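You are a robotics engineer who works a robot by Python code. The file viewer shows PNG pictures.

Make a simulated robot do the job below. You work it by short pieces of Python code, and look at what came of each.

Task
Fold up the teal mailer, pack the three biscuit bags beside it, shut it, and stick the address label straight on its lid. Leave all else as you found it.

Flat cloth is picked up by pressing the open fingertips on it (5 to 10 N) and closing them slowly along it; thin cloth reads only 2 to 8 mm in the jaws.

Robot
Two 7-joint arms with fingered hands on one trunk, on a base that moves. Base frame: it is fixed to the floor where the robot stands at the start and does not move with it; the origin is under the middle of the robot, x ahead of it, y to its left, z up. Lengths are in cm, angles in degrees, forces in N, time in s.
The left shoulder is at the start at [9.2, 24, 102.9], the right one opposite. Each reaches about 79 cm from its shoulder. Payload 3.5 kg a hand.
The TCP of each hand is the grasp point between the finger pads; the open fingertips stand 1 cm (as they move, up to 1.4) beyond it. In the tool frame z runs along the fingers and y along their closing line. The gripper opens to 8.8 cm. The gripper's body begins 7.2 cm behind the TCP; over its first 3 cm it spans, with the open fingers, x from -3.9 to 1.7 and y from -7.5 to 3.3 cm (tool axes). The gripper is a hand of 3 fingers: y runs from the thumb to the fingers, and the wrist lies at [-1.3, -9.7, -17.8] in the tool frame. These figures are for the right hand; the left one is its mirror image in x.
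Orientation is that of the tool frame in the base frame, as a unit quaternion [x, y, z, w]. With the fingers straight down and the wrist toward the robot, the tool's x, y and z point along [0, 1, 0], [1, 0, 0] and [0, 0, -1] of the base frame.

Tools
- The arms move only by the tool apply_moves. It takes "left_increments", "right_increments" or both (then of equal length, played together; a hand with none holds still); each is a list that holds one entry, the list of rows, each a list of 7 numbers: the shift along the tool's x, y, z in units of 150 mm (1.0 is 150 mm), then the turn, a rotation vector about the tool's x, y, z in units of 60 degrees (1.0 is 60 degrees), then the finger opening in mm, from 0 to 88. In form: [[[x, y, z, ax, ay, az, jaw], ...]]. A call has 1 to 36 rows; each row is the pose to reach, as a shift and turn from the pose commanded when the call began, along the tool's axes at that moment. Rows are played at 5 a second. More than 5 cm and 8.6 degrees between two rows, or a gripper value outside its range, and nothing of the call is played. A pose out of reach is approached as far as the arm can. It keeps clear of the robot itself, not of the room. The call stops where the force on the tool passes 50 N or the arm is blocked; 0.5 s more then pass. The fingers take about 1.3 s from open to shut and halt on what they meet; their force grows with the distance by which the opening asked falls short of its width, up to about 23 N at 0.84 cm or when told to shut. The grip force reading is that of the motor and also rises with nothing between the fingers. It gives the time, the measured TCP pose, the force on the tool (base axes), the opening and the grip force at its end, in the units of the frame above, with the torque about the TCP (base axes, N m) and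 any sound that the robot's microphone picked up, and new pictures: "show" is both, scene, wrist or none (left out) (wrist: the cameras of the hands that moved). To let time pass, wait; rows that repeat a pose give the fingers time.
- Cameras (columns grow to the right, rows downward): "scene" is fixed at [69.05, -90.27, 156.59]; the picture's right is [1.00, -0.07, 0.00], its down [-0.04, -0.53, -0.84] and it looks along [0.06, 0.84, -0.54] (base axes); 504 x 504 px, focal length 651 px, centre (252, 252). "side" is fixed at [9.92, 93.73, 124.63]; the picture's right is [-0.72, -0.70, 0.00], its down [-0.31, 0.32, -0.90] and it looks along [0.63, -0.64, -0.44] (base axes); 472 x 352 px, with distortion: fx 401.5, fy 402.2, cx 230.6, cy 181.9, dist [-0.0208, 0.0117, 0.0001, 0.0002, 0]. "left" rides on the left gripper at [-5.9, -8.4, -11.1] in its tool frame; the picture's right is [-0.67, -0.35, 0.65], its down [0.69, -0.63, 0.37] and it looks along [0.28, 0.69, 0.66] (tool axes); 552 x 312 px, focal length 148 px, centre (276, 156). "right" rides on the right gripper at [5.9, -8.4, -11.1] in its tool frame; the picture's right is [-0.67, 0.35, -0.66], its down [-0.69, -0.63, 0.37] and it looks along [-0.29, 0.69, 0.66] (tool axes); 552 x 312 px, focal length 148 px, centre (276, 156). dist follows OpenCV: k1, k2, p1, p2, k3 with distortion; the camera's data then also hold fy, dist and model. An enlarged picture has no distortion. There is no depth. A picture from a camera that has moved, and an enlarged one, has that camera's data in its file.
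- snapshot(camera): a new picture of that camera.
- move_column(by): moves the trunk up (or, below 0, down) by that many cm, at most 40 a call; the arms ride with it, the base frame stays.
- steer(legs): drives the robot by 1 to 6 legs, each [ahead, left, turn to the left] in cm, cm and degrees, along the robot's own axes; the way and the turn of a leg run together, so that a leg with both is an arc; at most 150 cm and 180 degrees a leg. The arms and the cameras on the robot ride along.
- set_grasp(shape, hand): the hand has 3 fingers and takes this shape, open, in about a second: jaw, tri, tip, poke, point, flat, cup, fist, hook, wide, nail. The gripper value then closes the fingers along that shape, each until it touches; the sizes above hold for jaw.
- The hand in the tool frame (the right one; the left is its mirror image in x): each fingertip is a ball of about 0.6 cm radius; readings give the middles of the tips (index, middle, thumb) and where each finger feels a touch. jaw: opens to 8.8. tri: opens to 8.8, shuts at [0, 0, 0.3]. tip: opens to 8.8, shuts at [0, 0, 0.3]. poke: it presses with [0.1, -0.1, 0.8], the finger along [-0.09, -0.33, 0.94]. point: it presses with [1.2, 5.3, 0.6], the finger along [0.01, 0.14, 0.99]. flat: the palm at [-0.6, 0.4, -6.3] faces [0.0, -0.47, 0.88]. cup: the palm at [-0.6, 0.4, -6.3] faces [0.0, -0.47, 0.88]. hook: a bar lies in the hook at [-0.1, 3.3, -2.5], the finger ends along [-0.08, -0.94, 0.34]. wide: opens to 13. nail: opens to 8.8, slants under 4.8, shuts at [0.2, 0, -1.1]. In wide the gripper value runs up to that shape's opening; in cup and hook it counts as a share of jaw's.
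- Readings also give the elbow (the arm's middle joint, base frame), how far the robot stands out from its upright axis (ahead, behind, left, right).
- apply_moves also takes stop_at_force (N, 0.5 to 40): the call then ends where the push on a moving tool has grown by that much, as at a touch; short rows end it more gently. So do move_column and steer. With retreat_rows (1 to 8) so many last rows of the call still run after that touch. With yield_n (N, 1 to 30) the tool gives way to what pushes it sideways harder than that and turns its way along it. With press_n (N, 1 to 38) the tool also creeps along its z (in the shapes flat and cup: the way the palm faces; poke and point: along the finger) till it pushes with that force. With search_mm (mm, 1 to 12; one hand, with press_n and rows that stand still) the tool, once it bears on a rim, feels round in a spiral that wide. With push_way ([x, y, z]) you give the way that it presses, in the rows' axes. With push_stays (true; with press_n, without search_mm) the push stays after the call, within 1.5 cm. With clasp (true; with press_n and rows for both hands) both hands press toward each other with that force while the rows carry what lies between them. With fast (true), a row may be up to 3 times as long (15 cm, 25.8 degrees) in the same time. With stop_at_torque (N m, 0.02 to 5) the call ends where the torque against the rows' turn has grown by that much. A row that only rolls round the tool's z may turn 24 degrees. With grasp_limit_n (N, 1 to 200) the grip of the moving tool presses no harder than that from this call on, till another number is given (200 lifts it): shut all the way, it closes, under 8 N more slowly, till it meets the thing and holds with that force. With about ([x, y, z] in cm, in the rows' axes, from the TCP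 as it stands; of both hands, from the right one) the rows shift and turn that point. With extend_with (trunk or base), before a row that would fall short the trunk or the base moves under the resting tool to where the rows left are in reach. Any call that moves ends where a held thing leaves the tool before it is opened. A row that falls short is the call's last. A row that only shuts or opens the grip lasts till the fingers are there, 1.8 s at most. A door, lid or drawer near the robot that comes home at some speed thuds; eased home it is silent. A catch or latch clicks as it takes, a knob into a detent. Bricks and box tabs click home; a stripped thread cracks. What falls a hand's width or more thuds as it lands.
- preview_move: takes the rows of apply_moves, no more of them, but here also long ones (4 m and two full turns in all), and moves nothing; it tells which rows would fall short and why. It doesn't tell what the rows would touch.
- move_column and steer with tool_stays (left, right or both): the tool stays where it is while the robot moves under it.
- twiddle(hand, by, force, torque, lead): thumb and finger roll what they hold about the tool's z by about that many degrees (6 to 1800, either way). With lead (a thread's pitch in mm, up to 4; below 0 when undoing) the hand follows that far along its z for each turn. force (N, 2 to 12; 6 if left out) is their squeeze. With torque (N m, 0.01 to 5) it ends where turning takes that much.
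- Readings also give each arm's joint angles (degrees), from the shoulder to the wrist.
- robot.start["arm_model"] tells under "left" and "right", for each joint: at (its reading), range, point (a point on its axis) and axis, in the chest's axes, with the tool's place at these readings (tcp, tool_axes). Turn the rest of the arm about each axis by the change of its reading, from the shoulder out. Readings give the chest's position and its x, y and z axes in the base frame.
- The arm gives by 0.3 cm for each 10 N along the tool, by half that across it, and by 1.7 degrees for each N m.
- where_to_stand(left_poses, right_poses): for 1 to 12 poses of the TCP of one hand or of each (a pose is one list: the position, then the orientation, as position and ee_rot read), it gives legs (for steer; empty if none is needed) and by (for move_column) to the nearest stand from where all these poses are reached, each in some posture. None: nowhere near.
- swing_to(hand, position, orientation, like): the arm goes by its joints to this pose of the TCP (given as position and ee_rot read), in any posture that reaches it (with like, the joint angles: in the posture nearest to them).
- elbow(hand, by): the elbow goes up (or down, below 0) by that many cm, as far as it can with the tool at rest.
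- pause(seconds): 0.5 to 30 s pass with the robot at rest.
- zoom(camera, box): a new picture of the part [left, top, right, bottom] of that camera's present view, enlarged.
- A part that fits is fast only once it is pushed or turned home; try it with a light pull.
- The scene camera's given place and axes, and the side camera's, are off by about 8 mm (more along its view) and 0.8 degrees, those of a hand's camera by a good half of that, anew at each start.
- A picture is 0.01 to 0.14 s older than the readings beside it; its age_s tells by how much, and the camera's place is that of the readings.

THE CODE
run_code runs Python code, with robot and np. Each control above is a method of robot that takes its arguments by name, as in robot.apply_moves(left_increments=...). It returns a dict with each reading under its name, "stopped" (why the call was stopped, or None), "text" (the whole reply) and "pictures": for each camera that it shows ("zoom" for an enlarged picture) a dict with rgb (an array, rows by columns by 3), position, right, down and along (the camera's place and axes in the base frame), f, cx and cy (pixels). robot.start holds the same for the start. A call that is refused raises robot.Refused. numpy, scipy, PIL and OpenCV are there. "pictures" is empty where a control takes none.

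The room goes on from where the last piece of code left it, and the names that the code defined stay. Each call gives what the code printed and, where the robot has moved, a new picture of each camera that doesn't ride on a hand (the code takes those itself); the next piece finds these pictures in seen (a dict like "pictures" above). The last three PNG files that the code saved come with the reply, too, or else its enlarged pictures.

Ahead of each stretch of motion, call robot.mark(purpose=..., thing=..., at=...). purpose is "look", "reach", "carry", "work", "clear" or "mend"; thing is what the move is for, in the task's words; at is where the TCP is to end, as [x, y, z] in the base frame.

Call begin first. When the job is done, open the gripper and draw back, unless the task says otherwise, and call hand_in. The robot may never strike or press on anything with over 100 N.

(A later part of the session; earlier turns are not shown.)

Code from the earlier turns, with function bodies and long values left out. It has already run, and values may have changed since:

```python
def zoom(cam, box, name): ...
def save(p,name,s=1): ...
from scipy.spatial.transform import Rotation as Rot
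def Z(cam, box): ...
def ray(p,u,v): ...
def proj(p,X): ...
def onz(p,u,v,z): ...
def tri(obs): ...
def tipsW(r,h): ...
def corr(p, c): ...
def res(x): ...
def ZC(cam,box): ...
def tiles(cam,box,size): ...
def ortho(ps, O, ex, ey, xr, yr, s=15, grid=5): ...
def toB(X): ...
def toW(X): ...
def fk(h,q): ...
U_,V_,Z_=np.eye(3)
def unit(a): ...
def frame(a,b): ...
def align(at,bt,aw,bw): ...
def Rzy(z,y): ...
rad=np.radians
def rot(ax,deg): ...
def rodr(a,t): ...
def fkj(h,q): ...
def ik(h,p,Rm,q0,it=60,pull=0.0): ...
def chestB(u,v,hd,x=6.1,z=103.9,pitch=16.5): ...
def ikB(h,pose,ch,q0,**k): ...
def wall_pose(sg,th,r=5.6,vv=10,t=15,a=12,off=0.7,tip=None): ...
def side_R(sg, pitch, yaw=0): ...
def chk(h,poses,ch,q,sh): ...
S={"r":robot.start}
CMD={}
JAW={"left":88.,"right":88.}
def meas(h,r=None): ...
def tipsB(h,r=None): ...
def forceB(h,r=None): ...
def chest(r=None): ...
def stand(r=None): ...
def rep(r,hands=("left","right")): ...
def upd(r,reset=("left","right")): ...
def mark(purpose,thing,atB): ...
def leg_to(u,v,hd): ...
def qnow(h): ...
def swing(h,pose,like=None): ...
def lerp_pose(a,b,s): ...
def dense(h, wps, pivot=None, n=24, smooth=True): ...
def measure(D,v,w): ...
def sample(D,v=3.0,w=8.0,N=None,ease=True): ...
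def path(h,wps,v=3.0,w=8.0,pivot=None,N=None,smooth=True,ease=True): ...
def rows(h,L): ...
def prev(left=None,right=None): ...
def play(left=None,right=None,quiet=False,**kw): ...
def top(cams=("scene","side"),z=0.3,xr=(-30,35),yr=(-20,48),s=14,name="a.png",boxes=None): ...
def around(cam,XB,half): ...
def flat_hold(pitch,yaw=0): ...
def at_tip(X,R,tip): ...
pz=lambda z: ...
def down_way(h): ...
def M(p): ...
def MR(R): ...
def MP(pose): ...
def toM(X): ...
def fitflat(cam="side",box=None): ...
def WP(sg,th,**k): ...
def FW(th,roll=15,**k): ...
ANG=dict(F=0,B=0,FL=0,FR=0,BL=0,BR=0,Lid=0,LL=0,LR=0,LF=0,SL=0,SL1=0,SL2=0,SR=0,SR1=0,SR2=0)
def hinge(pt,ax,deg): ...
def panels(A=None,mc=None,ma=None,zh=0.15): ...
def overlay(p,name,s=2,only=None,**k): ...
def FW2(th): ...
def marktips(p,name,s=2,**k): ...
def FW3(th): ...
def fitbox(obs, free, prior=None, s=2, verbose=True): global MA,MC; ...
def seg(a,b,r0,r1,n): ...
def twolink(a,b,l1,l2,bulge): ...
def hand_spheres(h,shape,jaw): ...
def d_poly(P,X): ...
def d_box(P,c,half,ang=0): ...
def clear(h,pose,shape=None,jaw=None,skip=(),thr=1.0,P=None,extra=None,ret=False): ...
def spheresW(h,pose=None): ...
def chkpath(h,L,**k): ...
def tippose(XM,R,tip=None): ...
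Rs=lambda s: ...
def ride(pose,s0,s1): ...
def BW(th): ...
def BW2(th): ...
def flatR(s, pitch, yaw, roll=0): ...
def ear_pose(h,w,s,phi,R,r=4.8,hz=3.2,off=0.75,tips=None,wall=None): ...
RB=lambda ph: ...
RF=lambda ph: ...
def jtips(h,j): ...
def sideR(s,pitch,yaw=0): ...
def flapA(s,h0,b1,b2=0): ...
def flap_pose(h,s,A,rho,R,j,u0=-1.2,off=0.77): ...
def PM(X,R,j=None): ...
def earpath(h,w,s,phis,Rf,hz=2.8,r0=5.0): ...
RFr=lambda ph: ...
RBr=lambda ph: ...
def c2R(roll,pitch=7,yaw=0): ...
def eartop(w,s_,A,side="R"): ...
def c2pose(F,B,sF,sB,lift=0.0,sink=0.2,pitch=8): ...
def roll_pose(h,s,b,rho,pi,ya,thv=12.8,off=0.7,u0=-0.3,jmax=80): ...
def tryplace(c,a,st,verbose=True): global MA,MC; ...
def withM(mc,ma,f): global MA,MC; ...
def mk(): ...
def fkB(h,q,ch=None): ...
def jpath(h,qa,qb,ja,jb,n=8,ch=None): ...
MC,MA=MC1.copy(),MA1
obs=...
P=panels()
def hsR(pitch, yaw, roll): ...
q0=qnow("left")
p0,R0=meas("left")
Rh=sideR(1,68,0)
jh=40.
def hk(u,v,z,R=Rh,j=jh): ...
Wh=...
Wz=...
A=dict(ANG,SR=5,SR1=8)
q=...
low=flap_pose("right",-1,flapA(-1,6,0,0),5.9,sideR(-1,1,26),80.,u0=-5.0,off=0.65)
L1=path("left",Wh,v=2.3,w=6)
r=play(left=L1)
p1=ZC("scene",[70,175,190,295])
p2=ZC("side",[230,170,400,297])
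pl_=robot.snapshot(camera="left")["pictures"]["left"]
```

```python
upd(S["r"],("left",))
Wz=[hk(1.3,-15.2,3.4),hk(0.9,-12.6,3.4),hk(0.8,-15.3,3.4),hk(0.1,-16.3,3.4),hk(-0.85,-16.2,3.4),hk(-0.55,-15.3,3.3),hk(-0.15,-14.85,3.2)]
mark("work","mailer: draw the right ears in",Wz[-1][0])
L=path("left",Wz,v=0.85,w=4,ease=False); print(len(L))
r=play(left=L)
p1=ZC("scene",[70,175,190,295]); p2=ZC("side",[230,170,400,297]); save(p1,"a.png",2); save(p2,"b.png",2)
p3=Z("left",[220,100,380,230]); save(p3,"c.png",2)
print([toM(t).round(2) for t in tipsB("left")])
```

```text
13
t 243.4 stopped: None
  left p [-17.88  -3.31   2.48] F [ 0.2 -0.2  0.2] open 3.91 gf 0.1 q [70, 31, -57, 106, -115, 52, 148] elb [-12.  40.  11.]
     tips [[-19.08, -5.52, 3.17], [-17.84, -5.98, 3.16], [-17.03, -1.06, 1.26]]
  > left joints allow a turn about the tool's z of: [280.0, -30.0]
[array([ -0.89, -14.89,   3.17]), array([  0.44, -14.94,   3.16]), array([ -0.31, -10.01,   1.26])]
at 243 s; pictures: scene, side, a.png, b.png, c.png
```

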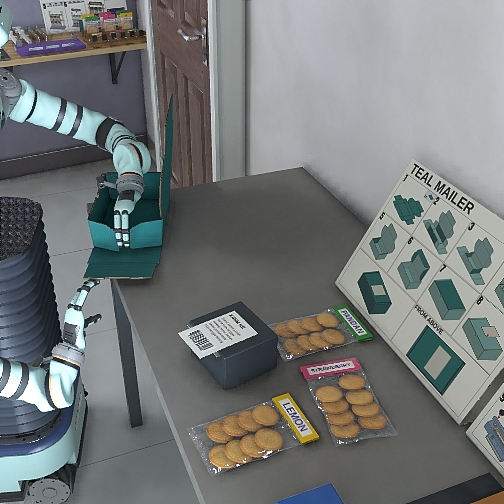

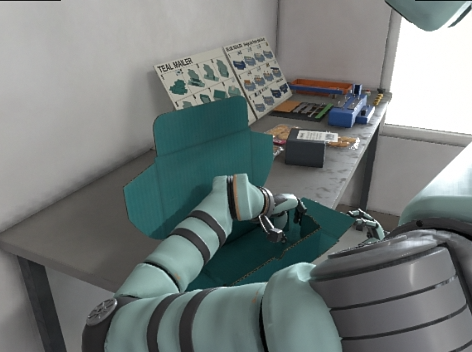

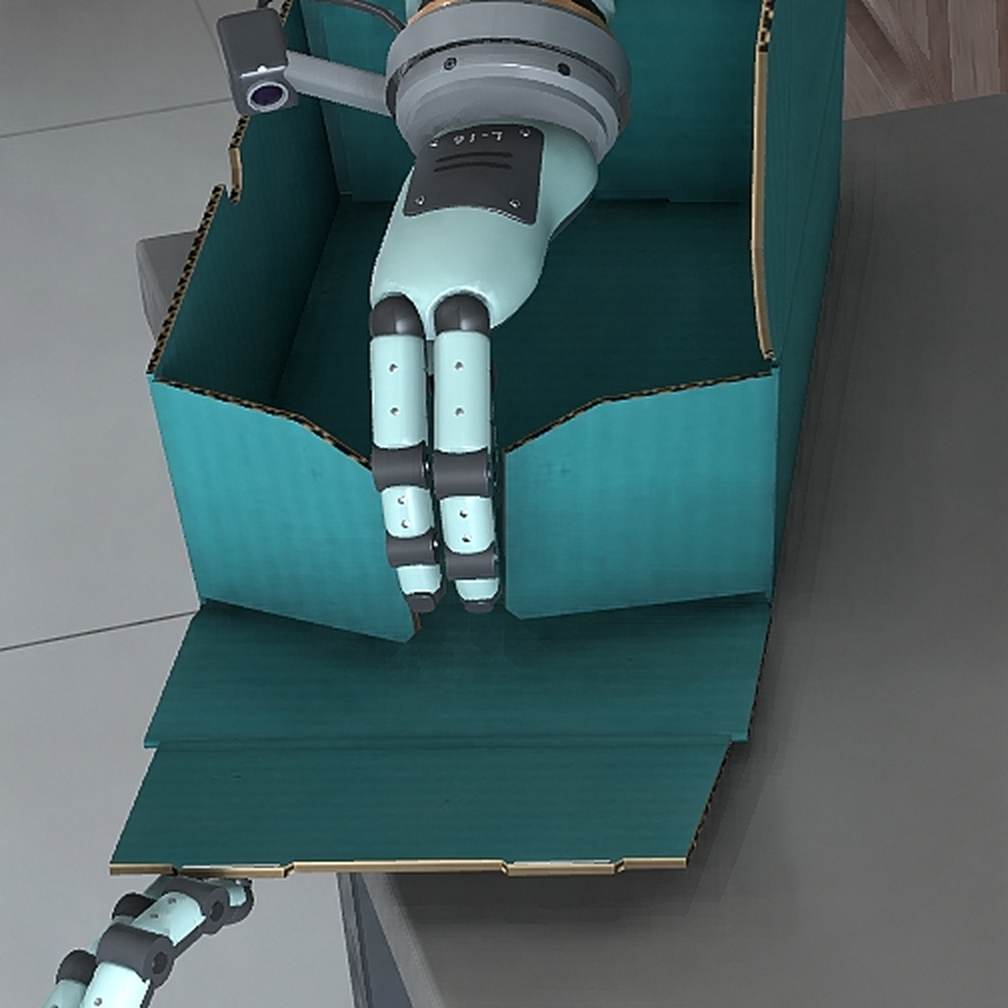

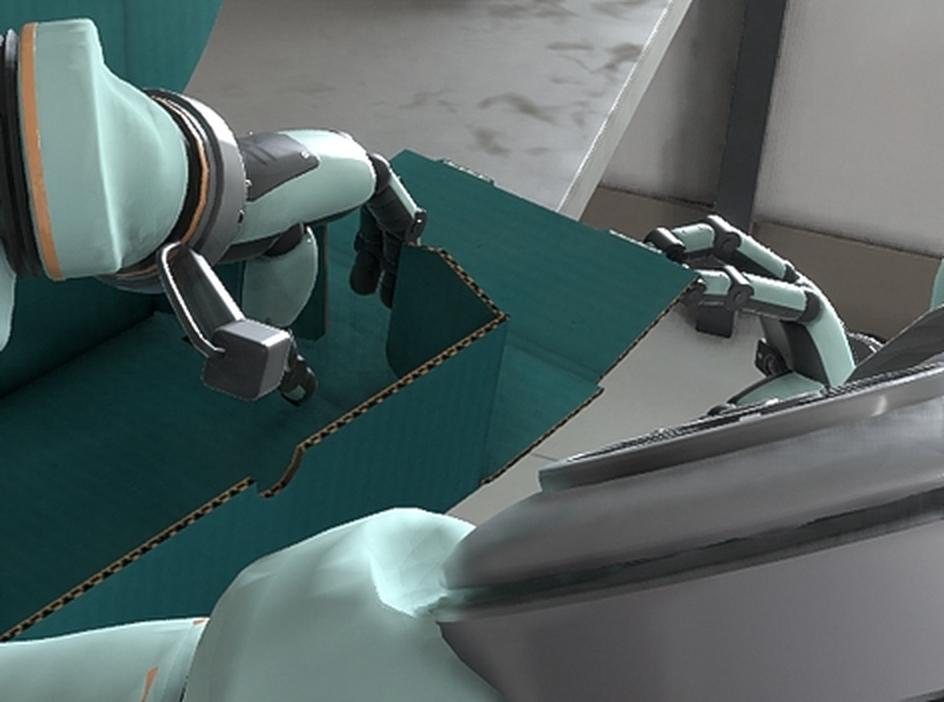

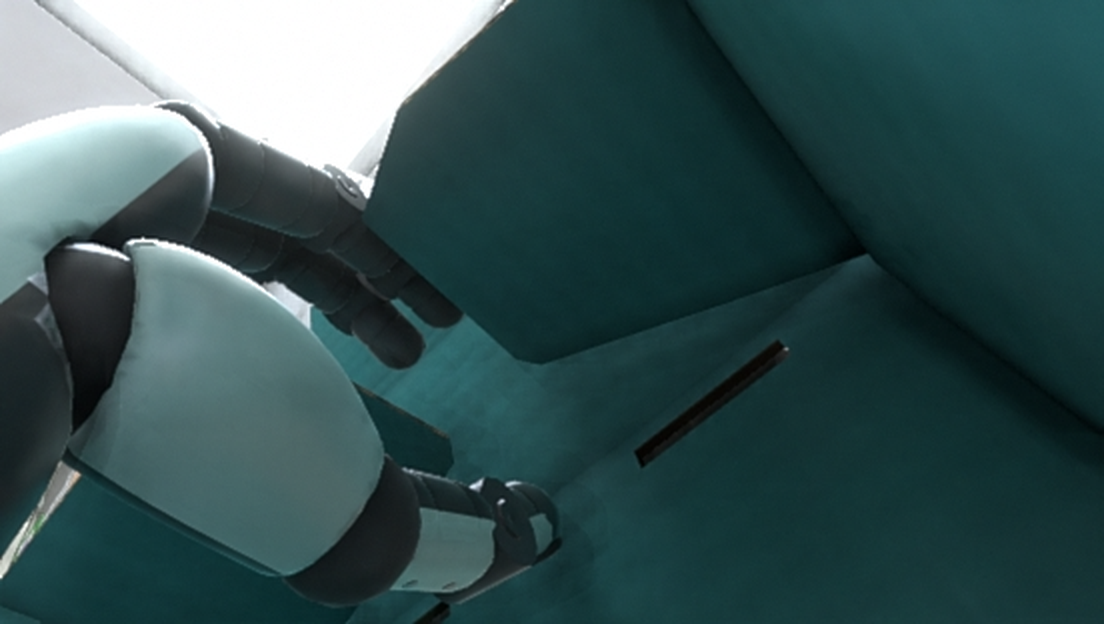

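```python
MC[2]=0.25
obs=[(p1,111,868,"IR",-7.1,-27.1),(p1,687,862,"IR",7.1,-27.1),(p1,747,737,"SR",7.75,-19.3),(p1,146,743,"SR",-7.75,-19.3),(p2,603,391,"SR",-7.75,-19.3),(p1,151,377,"F",-14.9,-11.7),(p1,776,370,"B",14.85,-11.7),(p2,506,316,"F",-14.9,-11.7),(p2,403,150,"IR",7.1,-27.1),(p2,701,280,"IR",-7.1,-27.1),(p1,507,451,"BR",13.1,-18.9),(p1,603,399,"BR",14.35,-16.5),(p1,300,418,"FR",-14.35,-16.5),(p2,441,250,"FR",-14.35,-16.5),(p1,416,633,"FR",-8.3,-18.9),(p1,506,609,"BR",8.3,-18.9)]
fitbox(obs,["u","v","a","F","B","FR","BR","SR","SR1"]); MC[2]=0
P=panels()
for n in ("FR","BR"): print(n,[toM(x).round(2).tolist() for x in P[n][1]])
print([toM(t).round(2) for t in tipsB("left")])
marktips(p1,"a.png",only=["SR","IR","FR","BR"])
```

```text
{'u': np.float64(-13.39), 'v': np.float64(9.09), 'a': np.float64(-18.73), 'F': np.float64(86.32), 'B': np.float64(83.89), 'FR': np.float64(61.83), 'BR': np.float64(67.69), 'SR': np.float64(3.05), 'SR1': np.float64(6.86)} res cm [0.13 0.05 0.01 0.06 0.06 0.26 0.19 0.13 0.06 0.16 0.06 0.08 0.03 0.1
 0.05 0.05]
FR [[-7.62, -11.7, 0.5], [-1.64, -14.91, 0.88], [-1.31, -15.1, 1.26], [-1.62, -15.1, 6.05], [-3.81, -13.97, 7.16], [-8.06, -11.7, 7.24]]
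BR [[7.64, -11.7, 0.5], [1.38, -14.28, 1.17], [1.05, -14.43, 1.55], [1.56, -14.43, 6.33], [3.9, -13.52, 7.33], [8.36, -11.7, 7.21]]
[array([ -0.7 , -15.66,   3.17]), array([  0.62, -15.69,   3.16]), array([ -0.19, -10.78,   1.26])]
at 243 s; pictures: a.png
```

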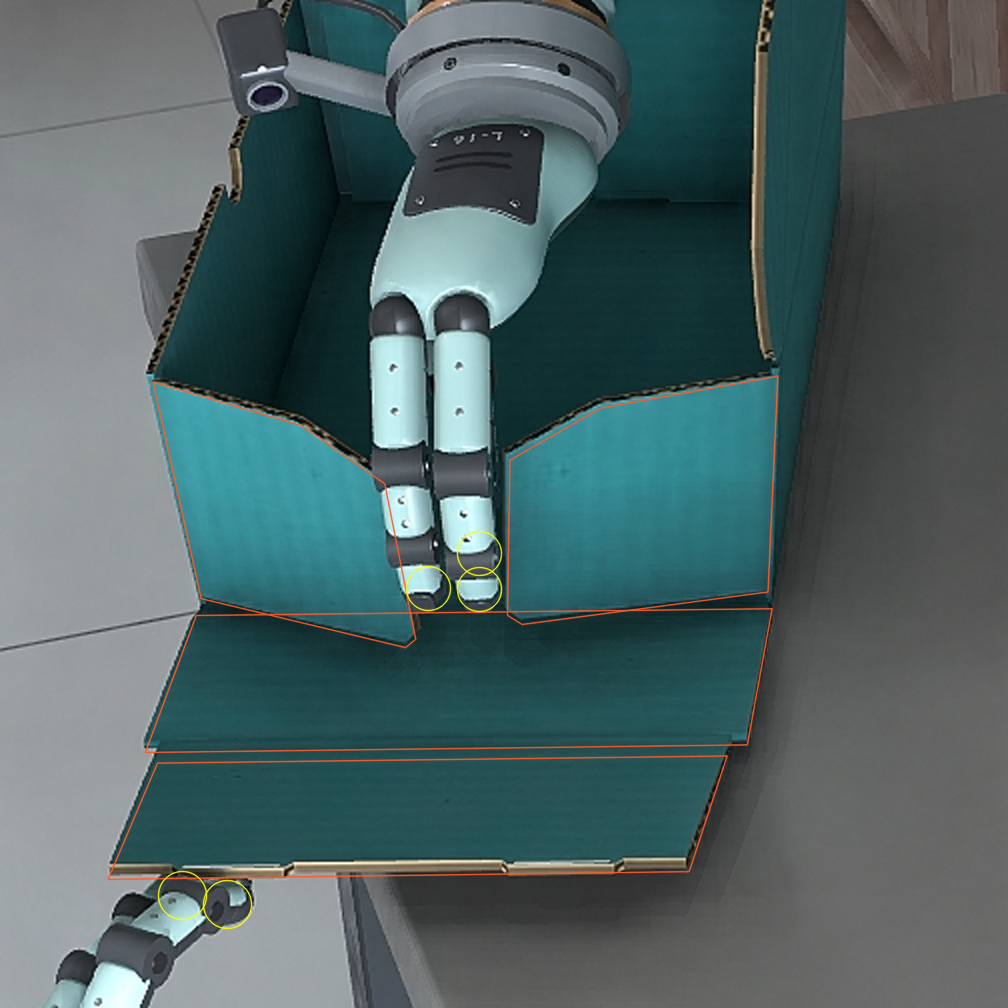

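```python
R78=sideR(1,78,0)
Wz=[hk(-0.25,-16.1,3.1,sideR(1,71,0),44.),hk(-0.75,-16.0,2.9,sideR(1,74,0),48.),hk(-0.45,-15.45,2.7,sideR(1,76.5,0),52.),hk(0.05,-15.05,2.5,R78,55.)]
for ps in Wz: print(toM(ps[0]+ps[1].apply(jtips("left",ps[2])[2])).round(2))
L=path("left",Wz,v=0.6,w=3,ease=False); print(len(L))
r=play(left=L,quiet=True)
r=play(left=[L[-1]]*3,press_n=7,push_way=down_way("left"),push_stays=True)
p1=ZC("scene",[85,200,165,280]); save(p1,"a.png",2)
p3=Z("left",[240,120,340,200]); save(p3,"c.png",2)
print([toM(t).round(2) for t in tipsB("left")])
```

```text
[ -0.45 -10.72   1.32]
[ -0.95 -10.15   1.31]
[-0.65 -9.14  1.28]
[-0.15 -8.41  1.19]
5
t 245.5 stopped: None
  left p [-17.27  -2.05   2.07] F [-0.5  0.7  8.1] open 5.38 gf 0.0 q [76, 32, -60, 105, -118, 60, 150] elb [-11.  39.  14.]
     tips [[-18.8, -5.09, 2.45], [-17.39, -5.55, 2.49], [-16.28, 1.03, 1.15]]
  > left_mean force: [-0.18, 0.09, 4.39]
  > left_still pressing with: 7
  > left_touch: [-, -, [-0.35, -3.8, 0.88]]
  > right_mean force: [-0.08, -0.32, -0.27]
  > left joints allow a turn about the tool's z of: [360.0, -30.0]
[array([ -0.57, -15.16,   2.45]), array([  0.91, -15.15,   2.49]), array([-0.16, -8.55,  1.15])]
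at 246 s; pictures: scene, side, a.png, c.png
```

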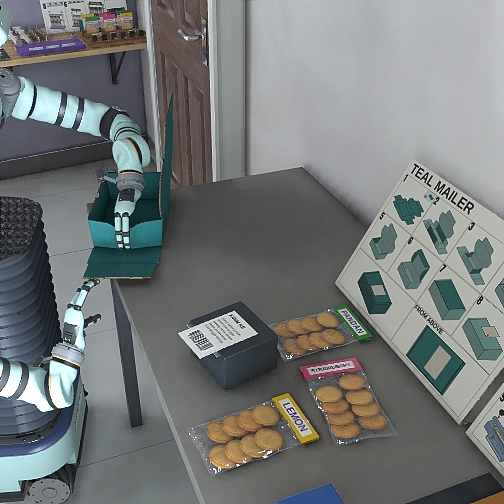

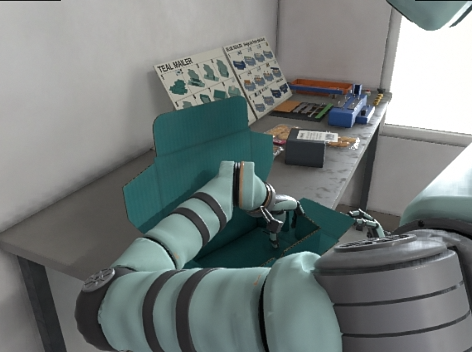

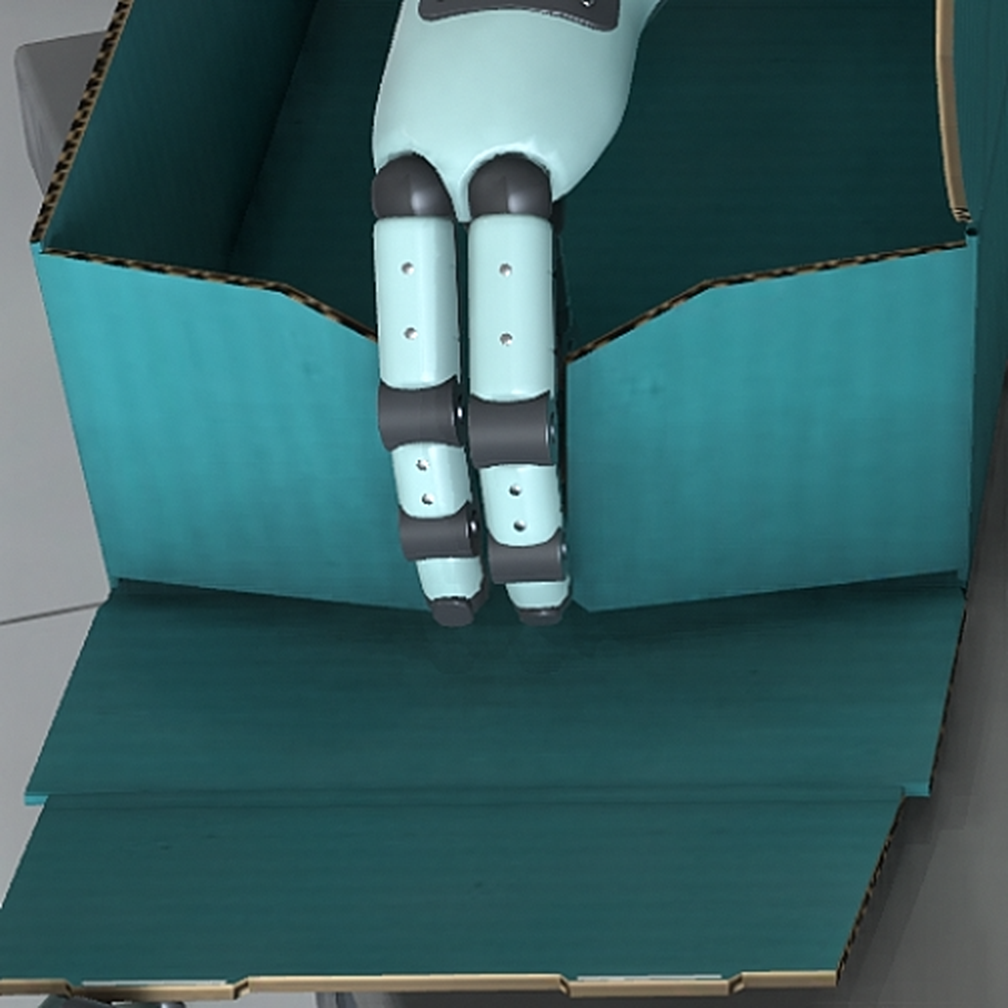

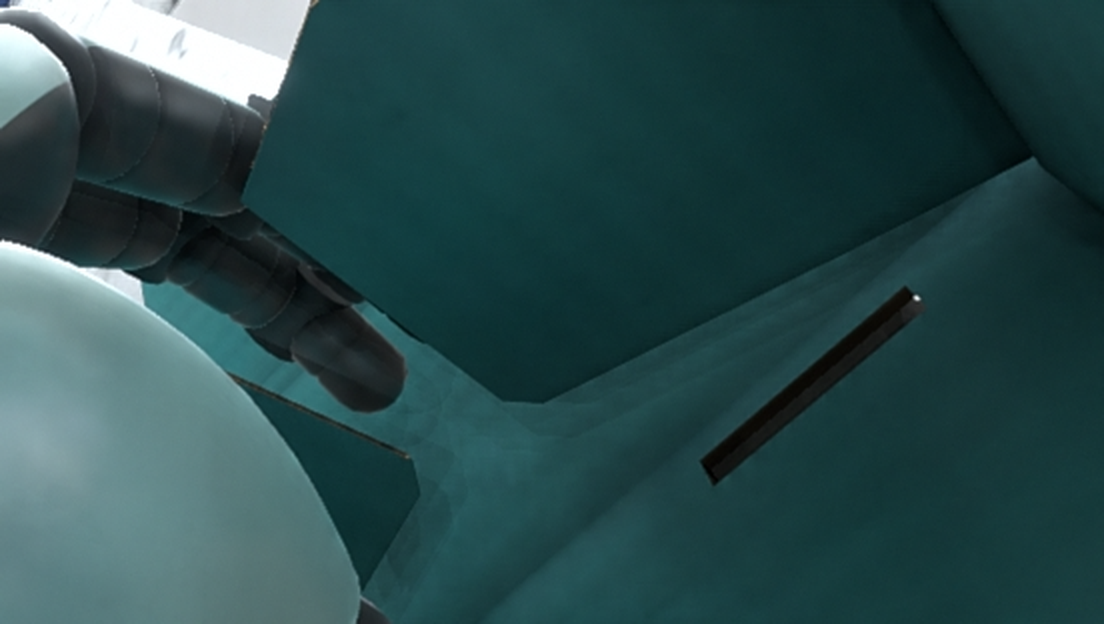

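```python
p,R=CMD["left"]; uu=MR(Rot.identity()).apply(U_)
L=[(p+R.apply([0,-(55-j)/20,0])+uu*min(0.2,(55-j)/20),R,float(j)) for j in (51,46,40,34,28,23,20,20)]
r=play(left=L,press_n=9,push_way=down_way("left"),push_stays=True)
p1=ZC("scene",[85,200,165,280]); save(p1,"a.png",2)
p3=Z("left",[220,100,380,230]); save(p3,"c.png",2)
print([toM(t).round(2) for t in tipsB("left")])
```

```text
t 246.8 stopped: stopped in row 4 (left hand): the held thing left the tool; the commanded pose is now the measured one
  left p [-16.98  -1.56   1.69] F [-1.5 -1.6  4.4] open 3.2 gf 0.1 q [75, 33, -60, 106, -117, 60, 149] elb [-11.  39.  14.]
     tips [[-18.17, -3.64, 1.9], [-16.71, -4.14, 1.93], [-16.39, 0.29, 1.06]]
  > left_touch: [-, -, [-0.28, -2.24, 0.97]]
  > left joints allow a turn about the tool's z of: [360.0, -30.0]
  > stopped in row 4 (left hand): the held thing left the tool; the commanded pose is now the measured one
[array([ -0.44, -13.59,   1.9 ]), array([  1.1 , -13.59,   1.93]), array([-0.02, -9.3 ,  1.06])]
at 247 s; pictures: scene, side, a.png, c.png
```

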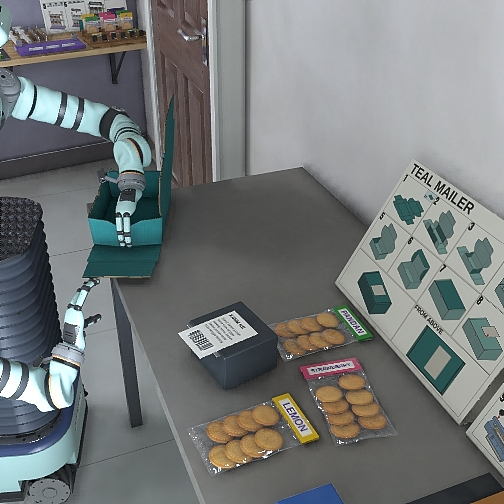

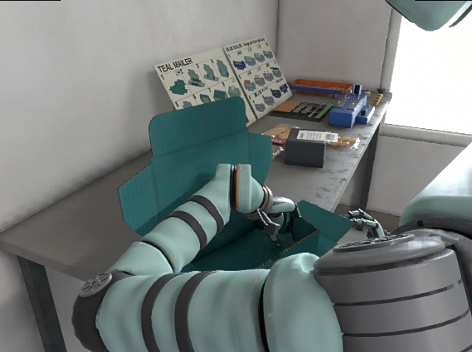

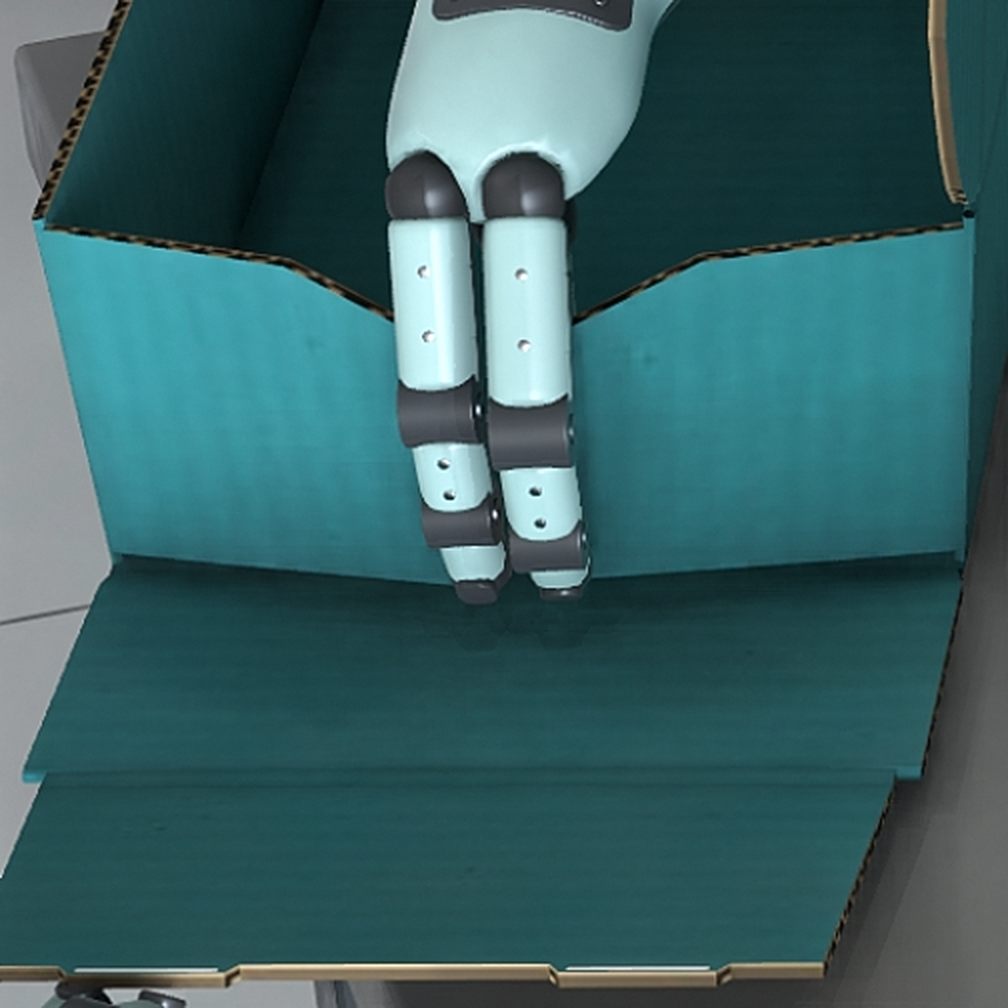

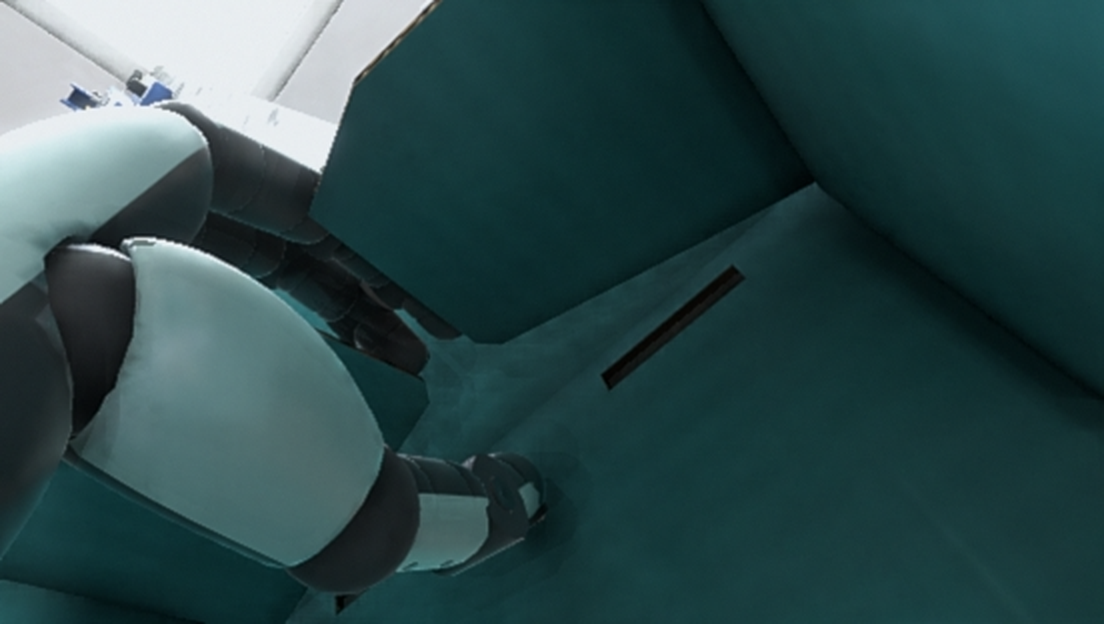

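```python
p1=ZC("scene",[70,175,190,295]); p2=ZC("side",[230,170,400,297])
sc=lambda x,y:((x/12.6+85-70)*8.4,(y/12.6+200-175)*8.4)
MC[2]=0.14
obs=[(p1,*sc(40,219),"F",-14.9,-11.7),(p1,*sc(971,213),"B",14.85,-11.7),(p1,*sc(23,776),"SR",-7.75,-19.3),(p1,*sc(921,773),"SR",7.75,-19.3),(p1,*sc(824,968),"IR",7.1,-27.1),(p1,*sc(288,263),"FR",-14.35,-16.5),(p1,*sc(697,258),"BR",14.35,-16.5),(p1,*sc(112,572),"SR",-7.75,-12),(p1,*sc(962,572),"SR",7.75,-12)]
fitbox(obs,["u","v","a","FR","BR","SR1"]); MC[2]=0
T=[toM(t) for t in tipsB("left")]; print(np.round(T,2))
c=(T[0]+T[1])/2; upd(S["r"],("left",)); JAW["left"]=32.
R70=sideR(1,70,0)
W=[hk(c[0]-0.05,c[1],2.7,sideR(1,76,0),38.),hk(c[0]-0.1,c[1],3.7,sideR(1,73,0),54.),hk(c[0]-0.1,c[1],4.1,R70,70.)]
for ps in W: print(toM(ps[0]+ps[1].apply(jtips("left",ps[2])[2])).round(2))
L=path("left",W,v=0.7,w=3,ease=False); print(len(L))
r=play(left=L+[L[-1]],quiet=True)
r=play(left=[L[-1]]*2,press_n=5,push_way=down_way("left"))
p,R=CMD["left"]
L=[(p-[0,0,(70-j)/20*np.cos(rad(70))*0.7],R,float(j)) for j in (63,55,47,39,31,24,20,20)]
r=play(left=L,press_n=6,push_way=down_way("left"),push_stays=True)
p1=ZC("scene",[85,200,165,280]); save(p1,"a.png",2)
p3=Z("left",[220,100,380,230]); save(p3,"c.png",2)
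print([toM(t).round(2) for t in tipsB("left")])
```

```text
{'u': np.float64(-13.07), 'v': np.float64(9.86), 'a': np.float64(-19.68), 'FR': np.float64(73.17), 'BR': np.float64(72.67), 'SR1': np.float64(5.91)} res cm [0.09 0.05 0.01 0.03 0.01 0.05 0.08 0.12 0.04]
[[ -0.25 -14.43   1.9 ]
 [  1.29 -14.41   1.93]
 [  0.1  -10.14   1.06]]
[ 0.27 -9.49  1.53]
[ 0.22 -8.02  1.84]
[ 0.22 -6.61  1.4 ]
4
t 249.1 stopped: None
  left p [-16.38  -0.     2.63] F [0.9 0.5 5.6] open 6.84 gf 0.0 q [69, 37, -55, 108, -110, 56, 142] elb [-12.  42.  12.]
     tips [[-18.15, -3.51, 3.69], [-16.81, -4.01, 3.72], [-15.15, 3.64, 1.1]]
  > left_mean force: [0.06, 0.17, 3.35]
  > left_touch: [-, -, [-0.26, -4.69, 0.85]]
  > right_mean force: [-0.01, -0.47, 0.13]
  > right_touch: [[0.84, 5.09, 0.82], -, -]
  > left joints allow a turn about the tool's z of: [280.0, -30.0]
t 251.8 stopped: None
  left p [-16.47  -0.19   1.49] F [ 0.2 -3.4  8.9] open 1.91 gf 0.1 q [68, 36, -56, 107, -110, 54, 140] elb [-12.  43.  11.]
     tips [[-17.41, -1.5, 1.79], [-16.24, -2.03, 1.69], [-16.26, 0.55, 1.21]]
  > left_still pressing with: 6
  > left_touch: [-, -, [-0.28, -1.01, 0.87]]
  > left joints allow a turn about the tool's z of: [270.0, -30.0]
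[array([ -0.26, -12.16,   1.79]), array([  1.02, -12.26,   1.69]), array([ 0.13, -9.84,  1.21])]
at 252 s; pictures: scene, side, a.png, c.png
```

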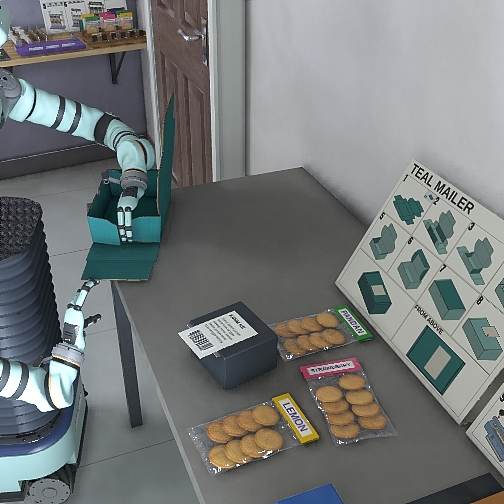

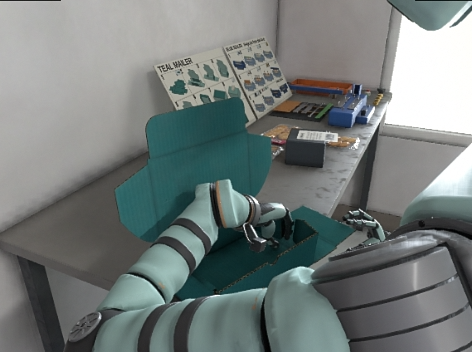

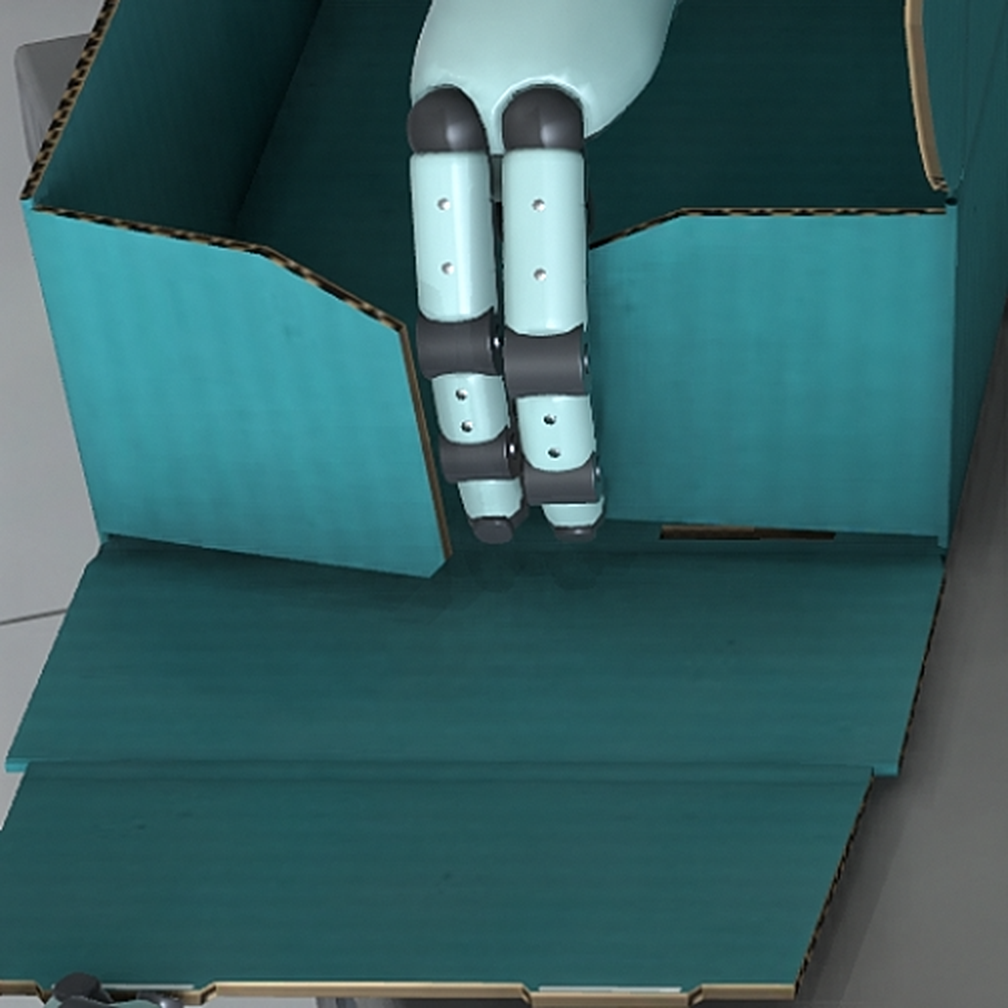

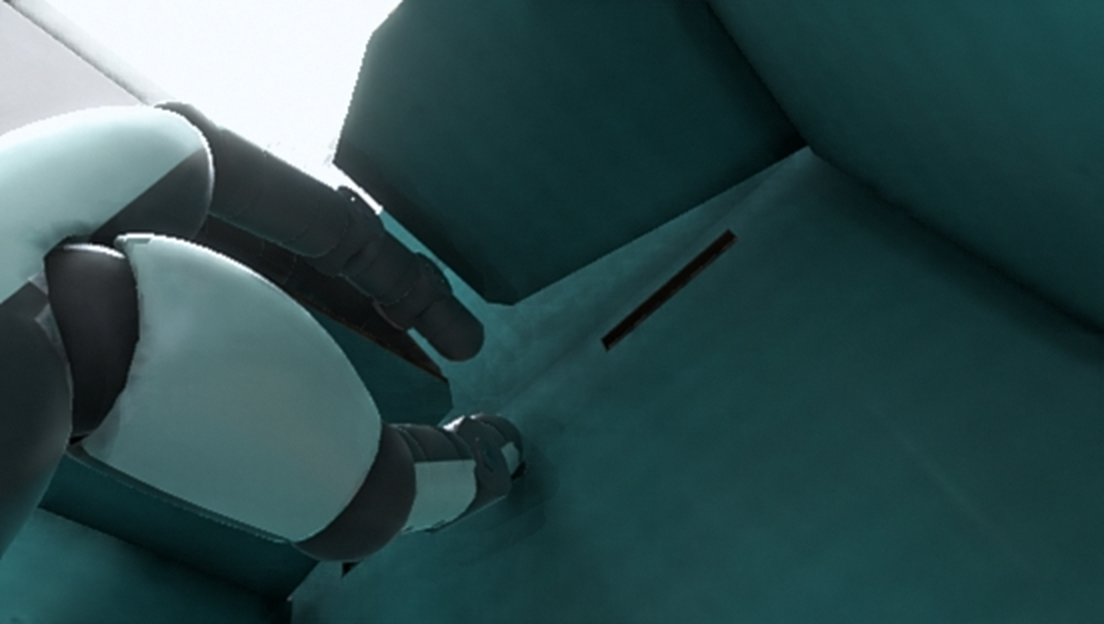

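```python
MC[2]=0.14
obs=[(p1,27,200,"F",-14.9,-11.7),(p1,951,200,"B",14.85,-11.7),(p1,7,766,"SR",-7.75,-19.3),(p1,897,768,"SR",7.75,-19.3),(p1,797,988,"IR",7.1,-27.1),(p1,264,251,"FR",-14.35,-16.5),(p1,403,330,"FR",-13.1,-18.9),(p1,448,557,"FR",-8.3,-18.9),(p1,682,212,"BR",14.35,-16.5),(p1,101,548,"SR",-7.75,-12),(p1,945,557,"SR",7.75,-12)]
fitbox(obs,["u","v","a","FR","BR","SR1","F","B"]); MC[2]=0
P=panels()
for n in ("FR","BR"): print(n,[toM(x).round(2).tolist() for x in P[n][1]])
P=panels(dict(ANG,BR=69))
print([toM(x).round(2).tolist() for x in P["BR"][1]])
T=[toM(t) for t in tipsB("left")]; print(np.round(T,2))
marktips(p1,"a.png",only=["SR","IR","FR","BR"])
print([ (proj(p1,toW(t))*2).round() for t in tipsB("left")])
```

```text
{'u': np.float64(-12.99), 'v': np.float64(10.35), 'a': np.float64(-20.63), 'FR': np.float64(71.01), 'BR': np.float64(87.92), 'SR1': np.float64(1.42), 'F': np.float64(85.56), 'B': np.float64(84.76)} res cm [0.06 0.1  0.16 0.11 0.01 0.06 0.06 0.05 0.05 0.16 0.11]
FR [[-7.63, -11.7, 0.5], [-1.22, -13.91, 1.0], [-0.87, -14.04, 1.38], [-1.24, -14.04, 6.16], [-3.6, -13.26, 7.23], [-8.15, -11.7, 7.23]]
BR [[7.63, -11.7, 0.5], [0.86, -11.95, 1.12], [0.5, -11.96, 1.5], [0.94, -11.96, 6.28], [3.44, -11.87, 7.31], [8.25, -11.7, 7.22]]
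[[7.63, -11.7, 0.5], [1.31, -14.14, 1.08], [0.97, -14.28, 1.46], [1.41, -14.28, 6.24], [3.75, -13.42, 7.28], [8.25, -11.7, 7.22]]
[[  0.04 -12.64   1.79]
 [  1.32 -12.73   1.69]
 [  0.39 -10.32   1.21]]
[array([511., 506.]), array([582., 514.]), array([555., 467.])]
at 252 s; pictures: a.png
```

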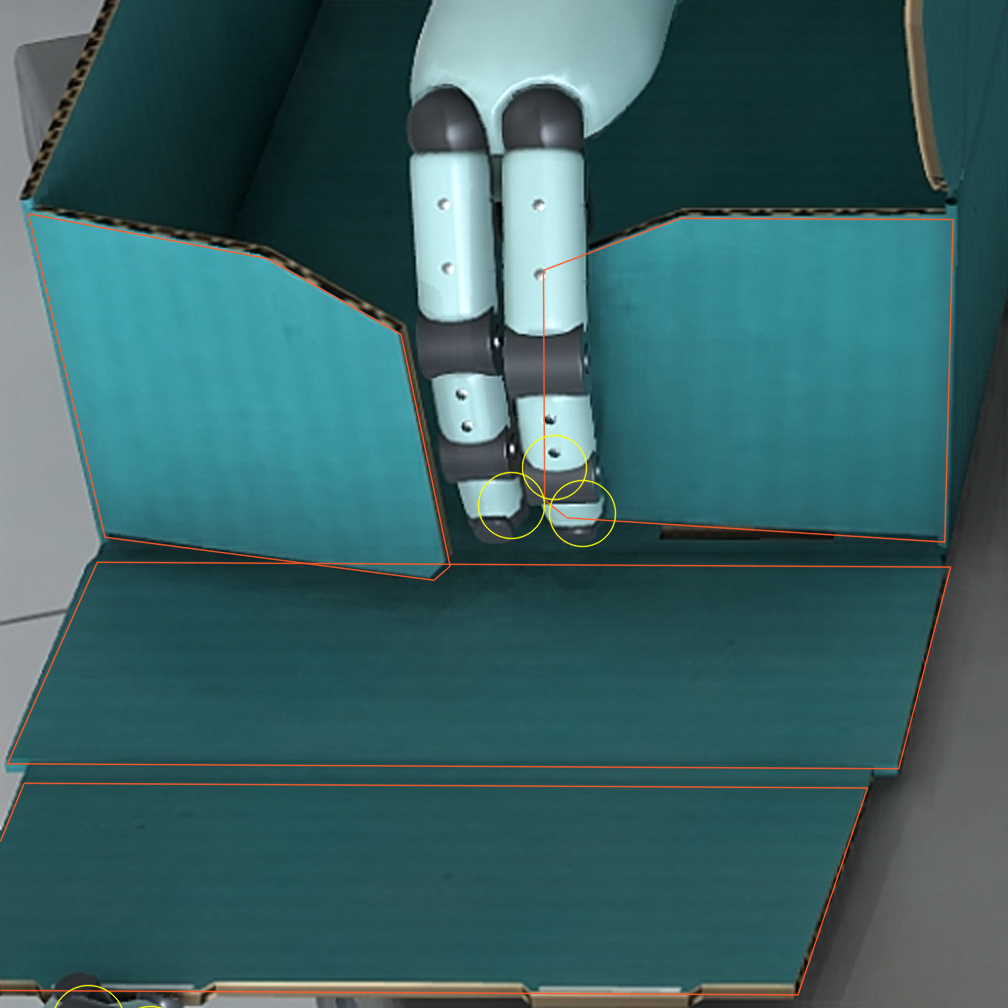

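```python
upd(S["r"],("left",))
R81=sideR(1,81,0)
W=[hk(0.7,-13.3,2.7,sideR(1,73,0),32.),hk(0.65,-14.6,2.9,sideR(1,77,0),50.),hk(0.45,-15.4,2.95,R81,66.),hk(0.15,-15.25,2.85,R81,70.)]
for ps in W: print(toM(ps[0]+ps[1].apply(jtips("left",ps[2])[2])).round(2))
mark("mend","mailer: hook both right ears again",W[-1][0])
L=path("left",W,v=0.7,w=3,ease=False); print(len(L))
r=play(left=L+[L[-1]],quiet=True); print(r["stopped"],[toM(t).round(2) for t in tipsB("left")])
upd(r,("left",))
r=play(left=[CMD["left"]+(70.,)]*3,press_n=5,push_way=down_way("left"),push_stays=True)
p1=ZC("scene",[85,200,165,280]); save(p1,"a.png",2)
p3=Z("left",[240,100,380,200]); save(p3,"c.png",2)
print([toM(t).round(2) for t in tipsB("left")])
```

```text
[ 0.5  -9.02  1.43]
[ 0.45 -8.48  1.57]
[ 0.25 -7.61  1.84]
[-0.05 -7.07  1.69]
5
None [array([ -0.56, -15.19,   2.27]), array([  0.84, -15.17,   2.32]), array([-0.05, -6.93,  1.18])]
t 254.7 stopped: None
  left p [-16.73   0.07   1.98] F [-0.9 -0.8  2.4] open 6.95 gf 0.1 q [77, 35, -61, 107, -115, 63, 146] elb [-11.  40.  15.]
     tips [[-18.68, -3.62, 2.21], [-17.36, -4.09, 2.26], [-15.28, 3.92, 1.12]]
  > left_mean force: [-0.17, -0.03, 0.91]
  > left_still pressing with: 5
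  > left_touch: [-, -, [-0.32, -4.73, 0.83]]
  > right_mean force: [-0.03, -0.14, -0.03]
  > left joints allow a turn about the tool's z of: [360.0, -30.0]
[array([ -0.41, -15.08,   2.21]), array([  0.99, -15.06,   2.26]), array([ 0.12, -6.82,  1.12])]
at 255 s; pictures: scene, side, a.png, c.png
```

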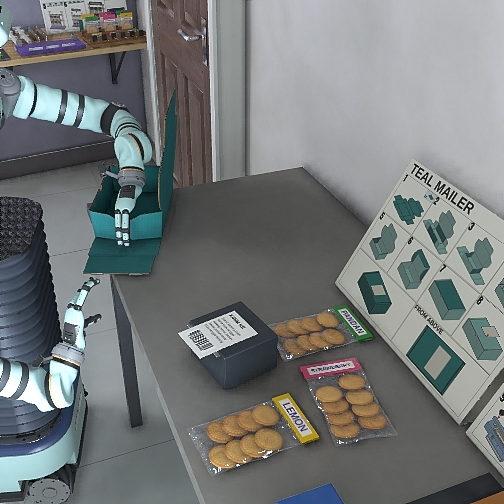

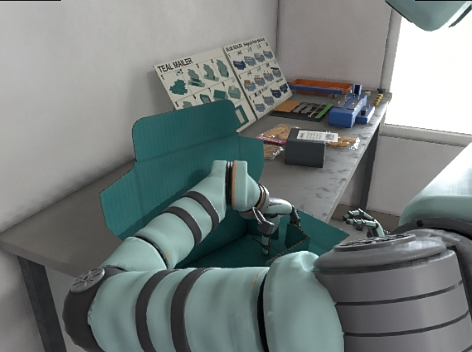

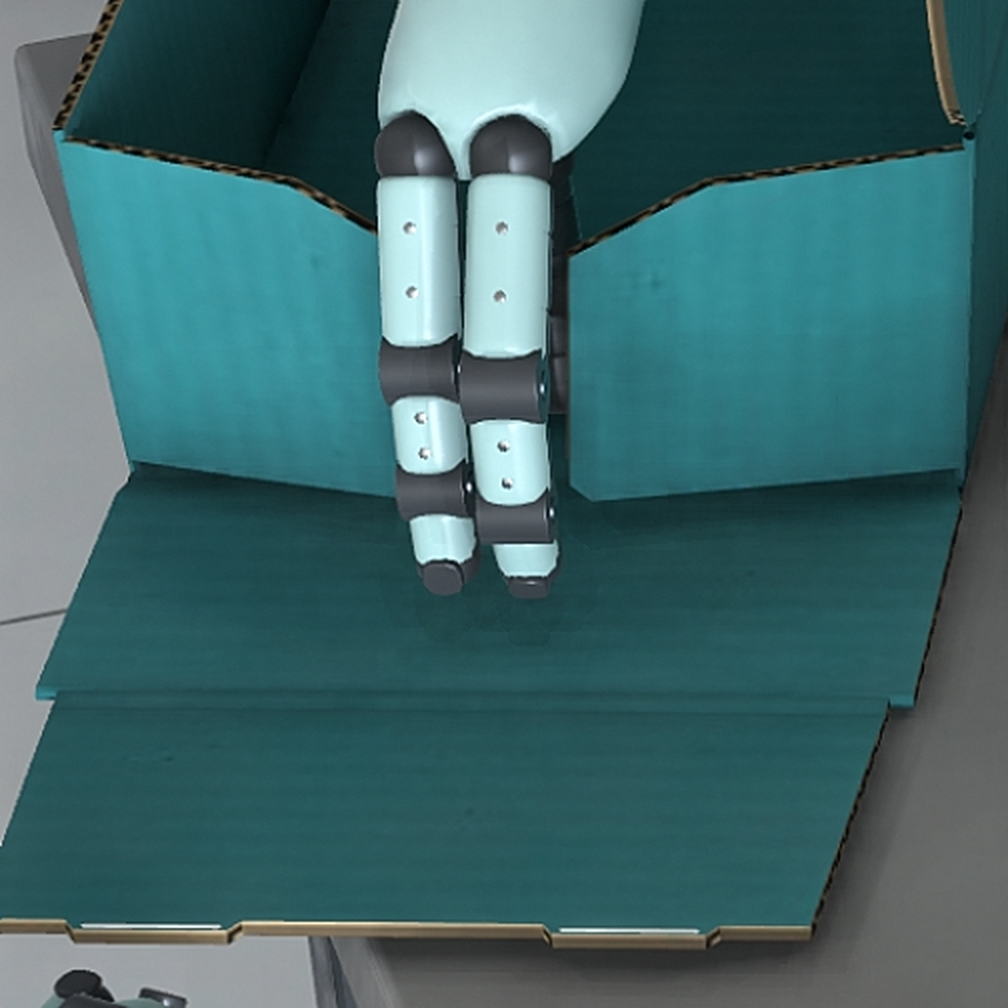

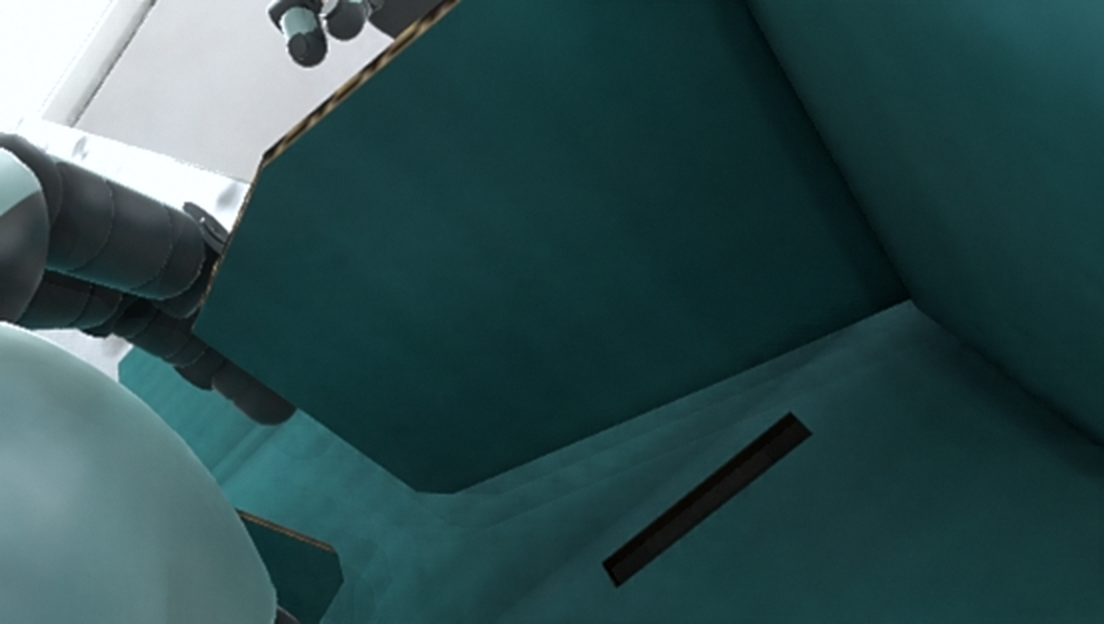

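```python
MC[2]=0.14
p2=ZC("side",[110,100,360,287]); save(p2,"b.png",2)
obs=[(p1,60,132,"F",-14.9,-11.7),(p1,969,134,"B",14.85,-11.7),(p1,37,692,"SR",-7.75,-19.3),(p1,913,701,"SR",7.75,-19.3),(p1,813,932,"IR",7.1,-27.1),(p1,292,181,"FR",-14.35,-16.5),(p1,708,181,"BR",14.35,-16.5),(p1,570,254,"BR",13.1,-18.9),(p1,570,485,"BR",8.3,-18.9),(p1,131,476,"SR",-7.75,-12),(p1,962,484,"SR",7.75,-12)]
fitbox(obs,["u","v","a","FR","BR","SR1","F","B"]); MC[2]=0
P=panels()
for n in ("FR","BR"): print(n,[toM(x).round(2).tolist() for x in P[n][1]])
T=[toM(t) for t in tipsB("left")]; print(np.round(T,2))
marktips(p1,"a.png",only=["SR","IR","FR","BR"])
print([ (proj(p1,toW(t))*2).round() for t in tipsB("left")], MR(Rot.identity()).inv().apply(meas("left")[1].apply(V_)))
```

```text
{'u': np.float64(-12.01), 'v': np.float64(12.59), 'a': np.float64(-21.05), 'FR': np.float64(70.88), 'BR': np.float64(71.1), 'SR1': np.float64(-2.21), 'F': np.float64(85.47), 'B': np.float64(84.58)} res cm [0.08 0.13 0.22 0.23 0.02 0.06 0.07 0.01 0.02 0.18 0.19]
FR [[-7.63, -11.7, 0.5], [-1.22, -13.93, 1.01], [-0.87, -14.06, 1.38], [-1.25, -14.06, 6.17], [-3.61, -13.27, 7.24], [-8.16, -11.7, 7.23]]
BR [[7.63, -11.7, 0.5], [1.23, -13.9, 1.11], [0.88, -14.03, 1.49], [1.34, -14.03, 6.27], [3.72, -13.25, 7.3], [8.27, -11.7, 7.22]]
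[[ -0.4  -17.53   2.21]
 [  1.   -17.49   2.26]
 [  0.07  -9.26   1.12]]
[array([461., 557.]), array([540., 554.]), array([571., 374.])] [ 0.00497265 -0.98716506  0.15962587]
at 255 s; pictures: b.png, a.png
```

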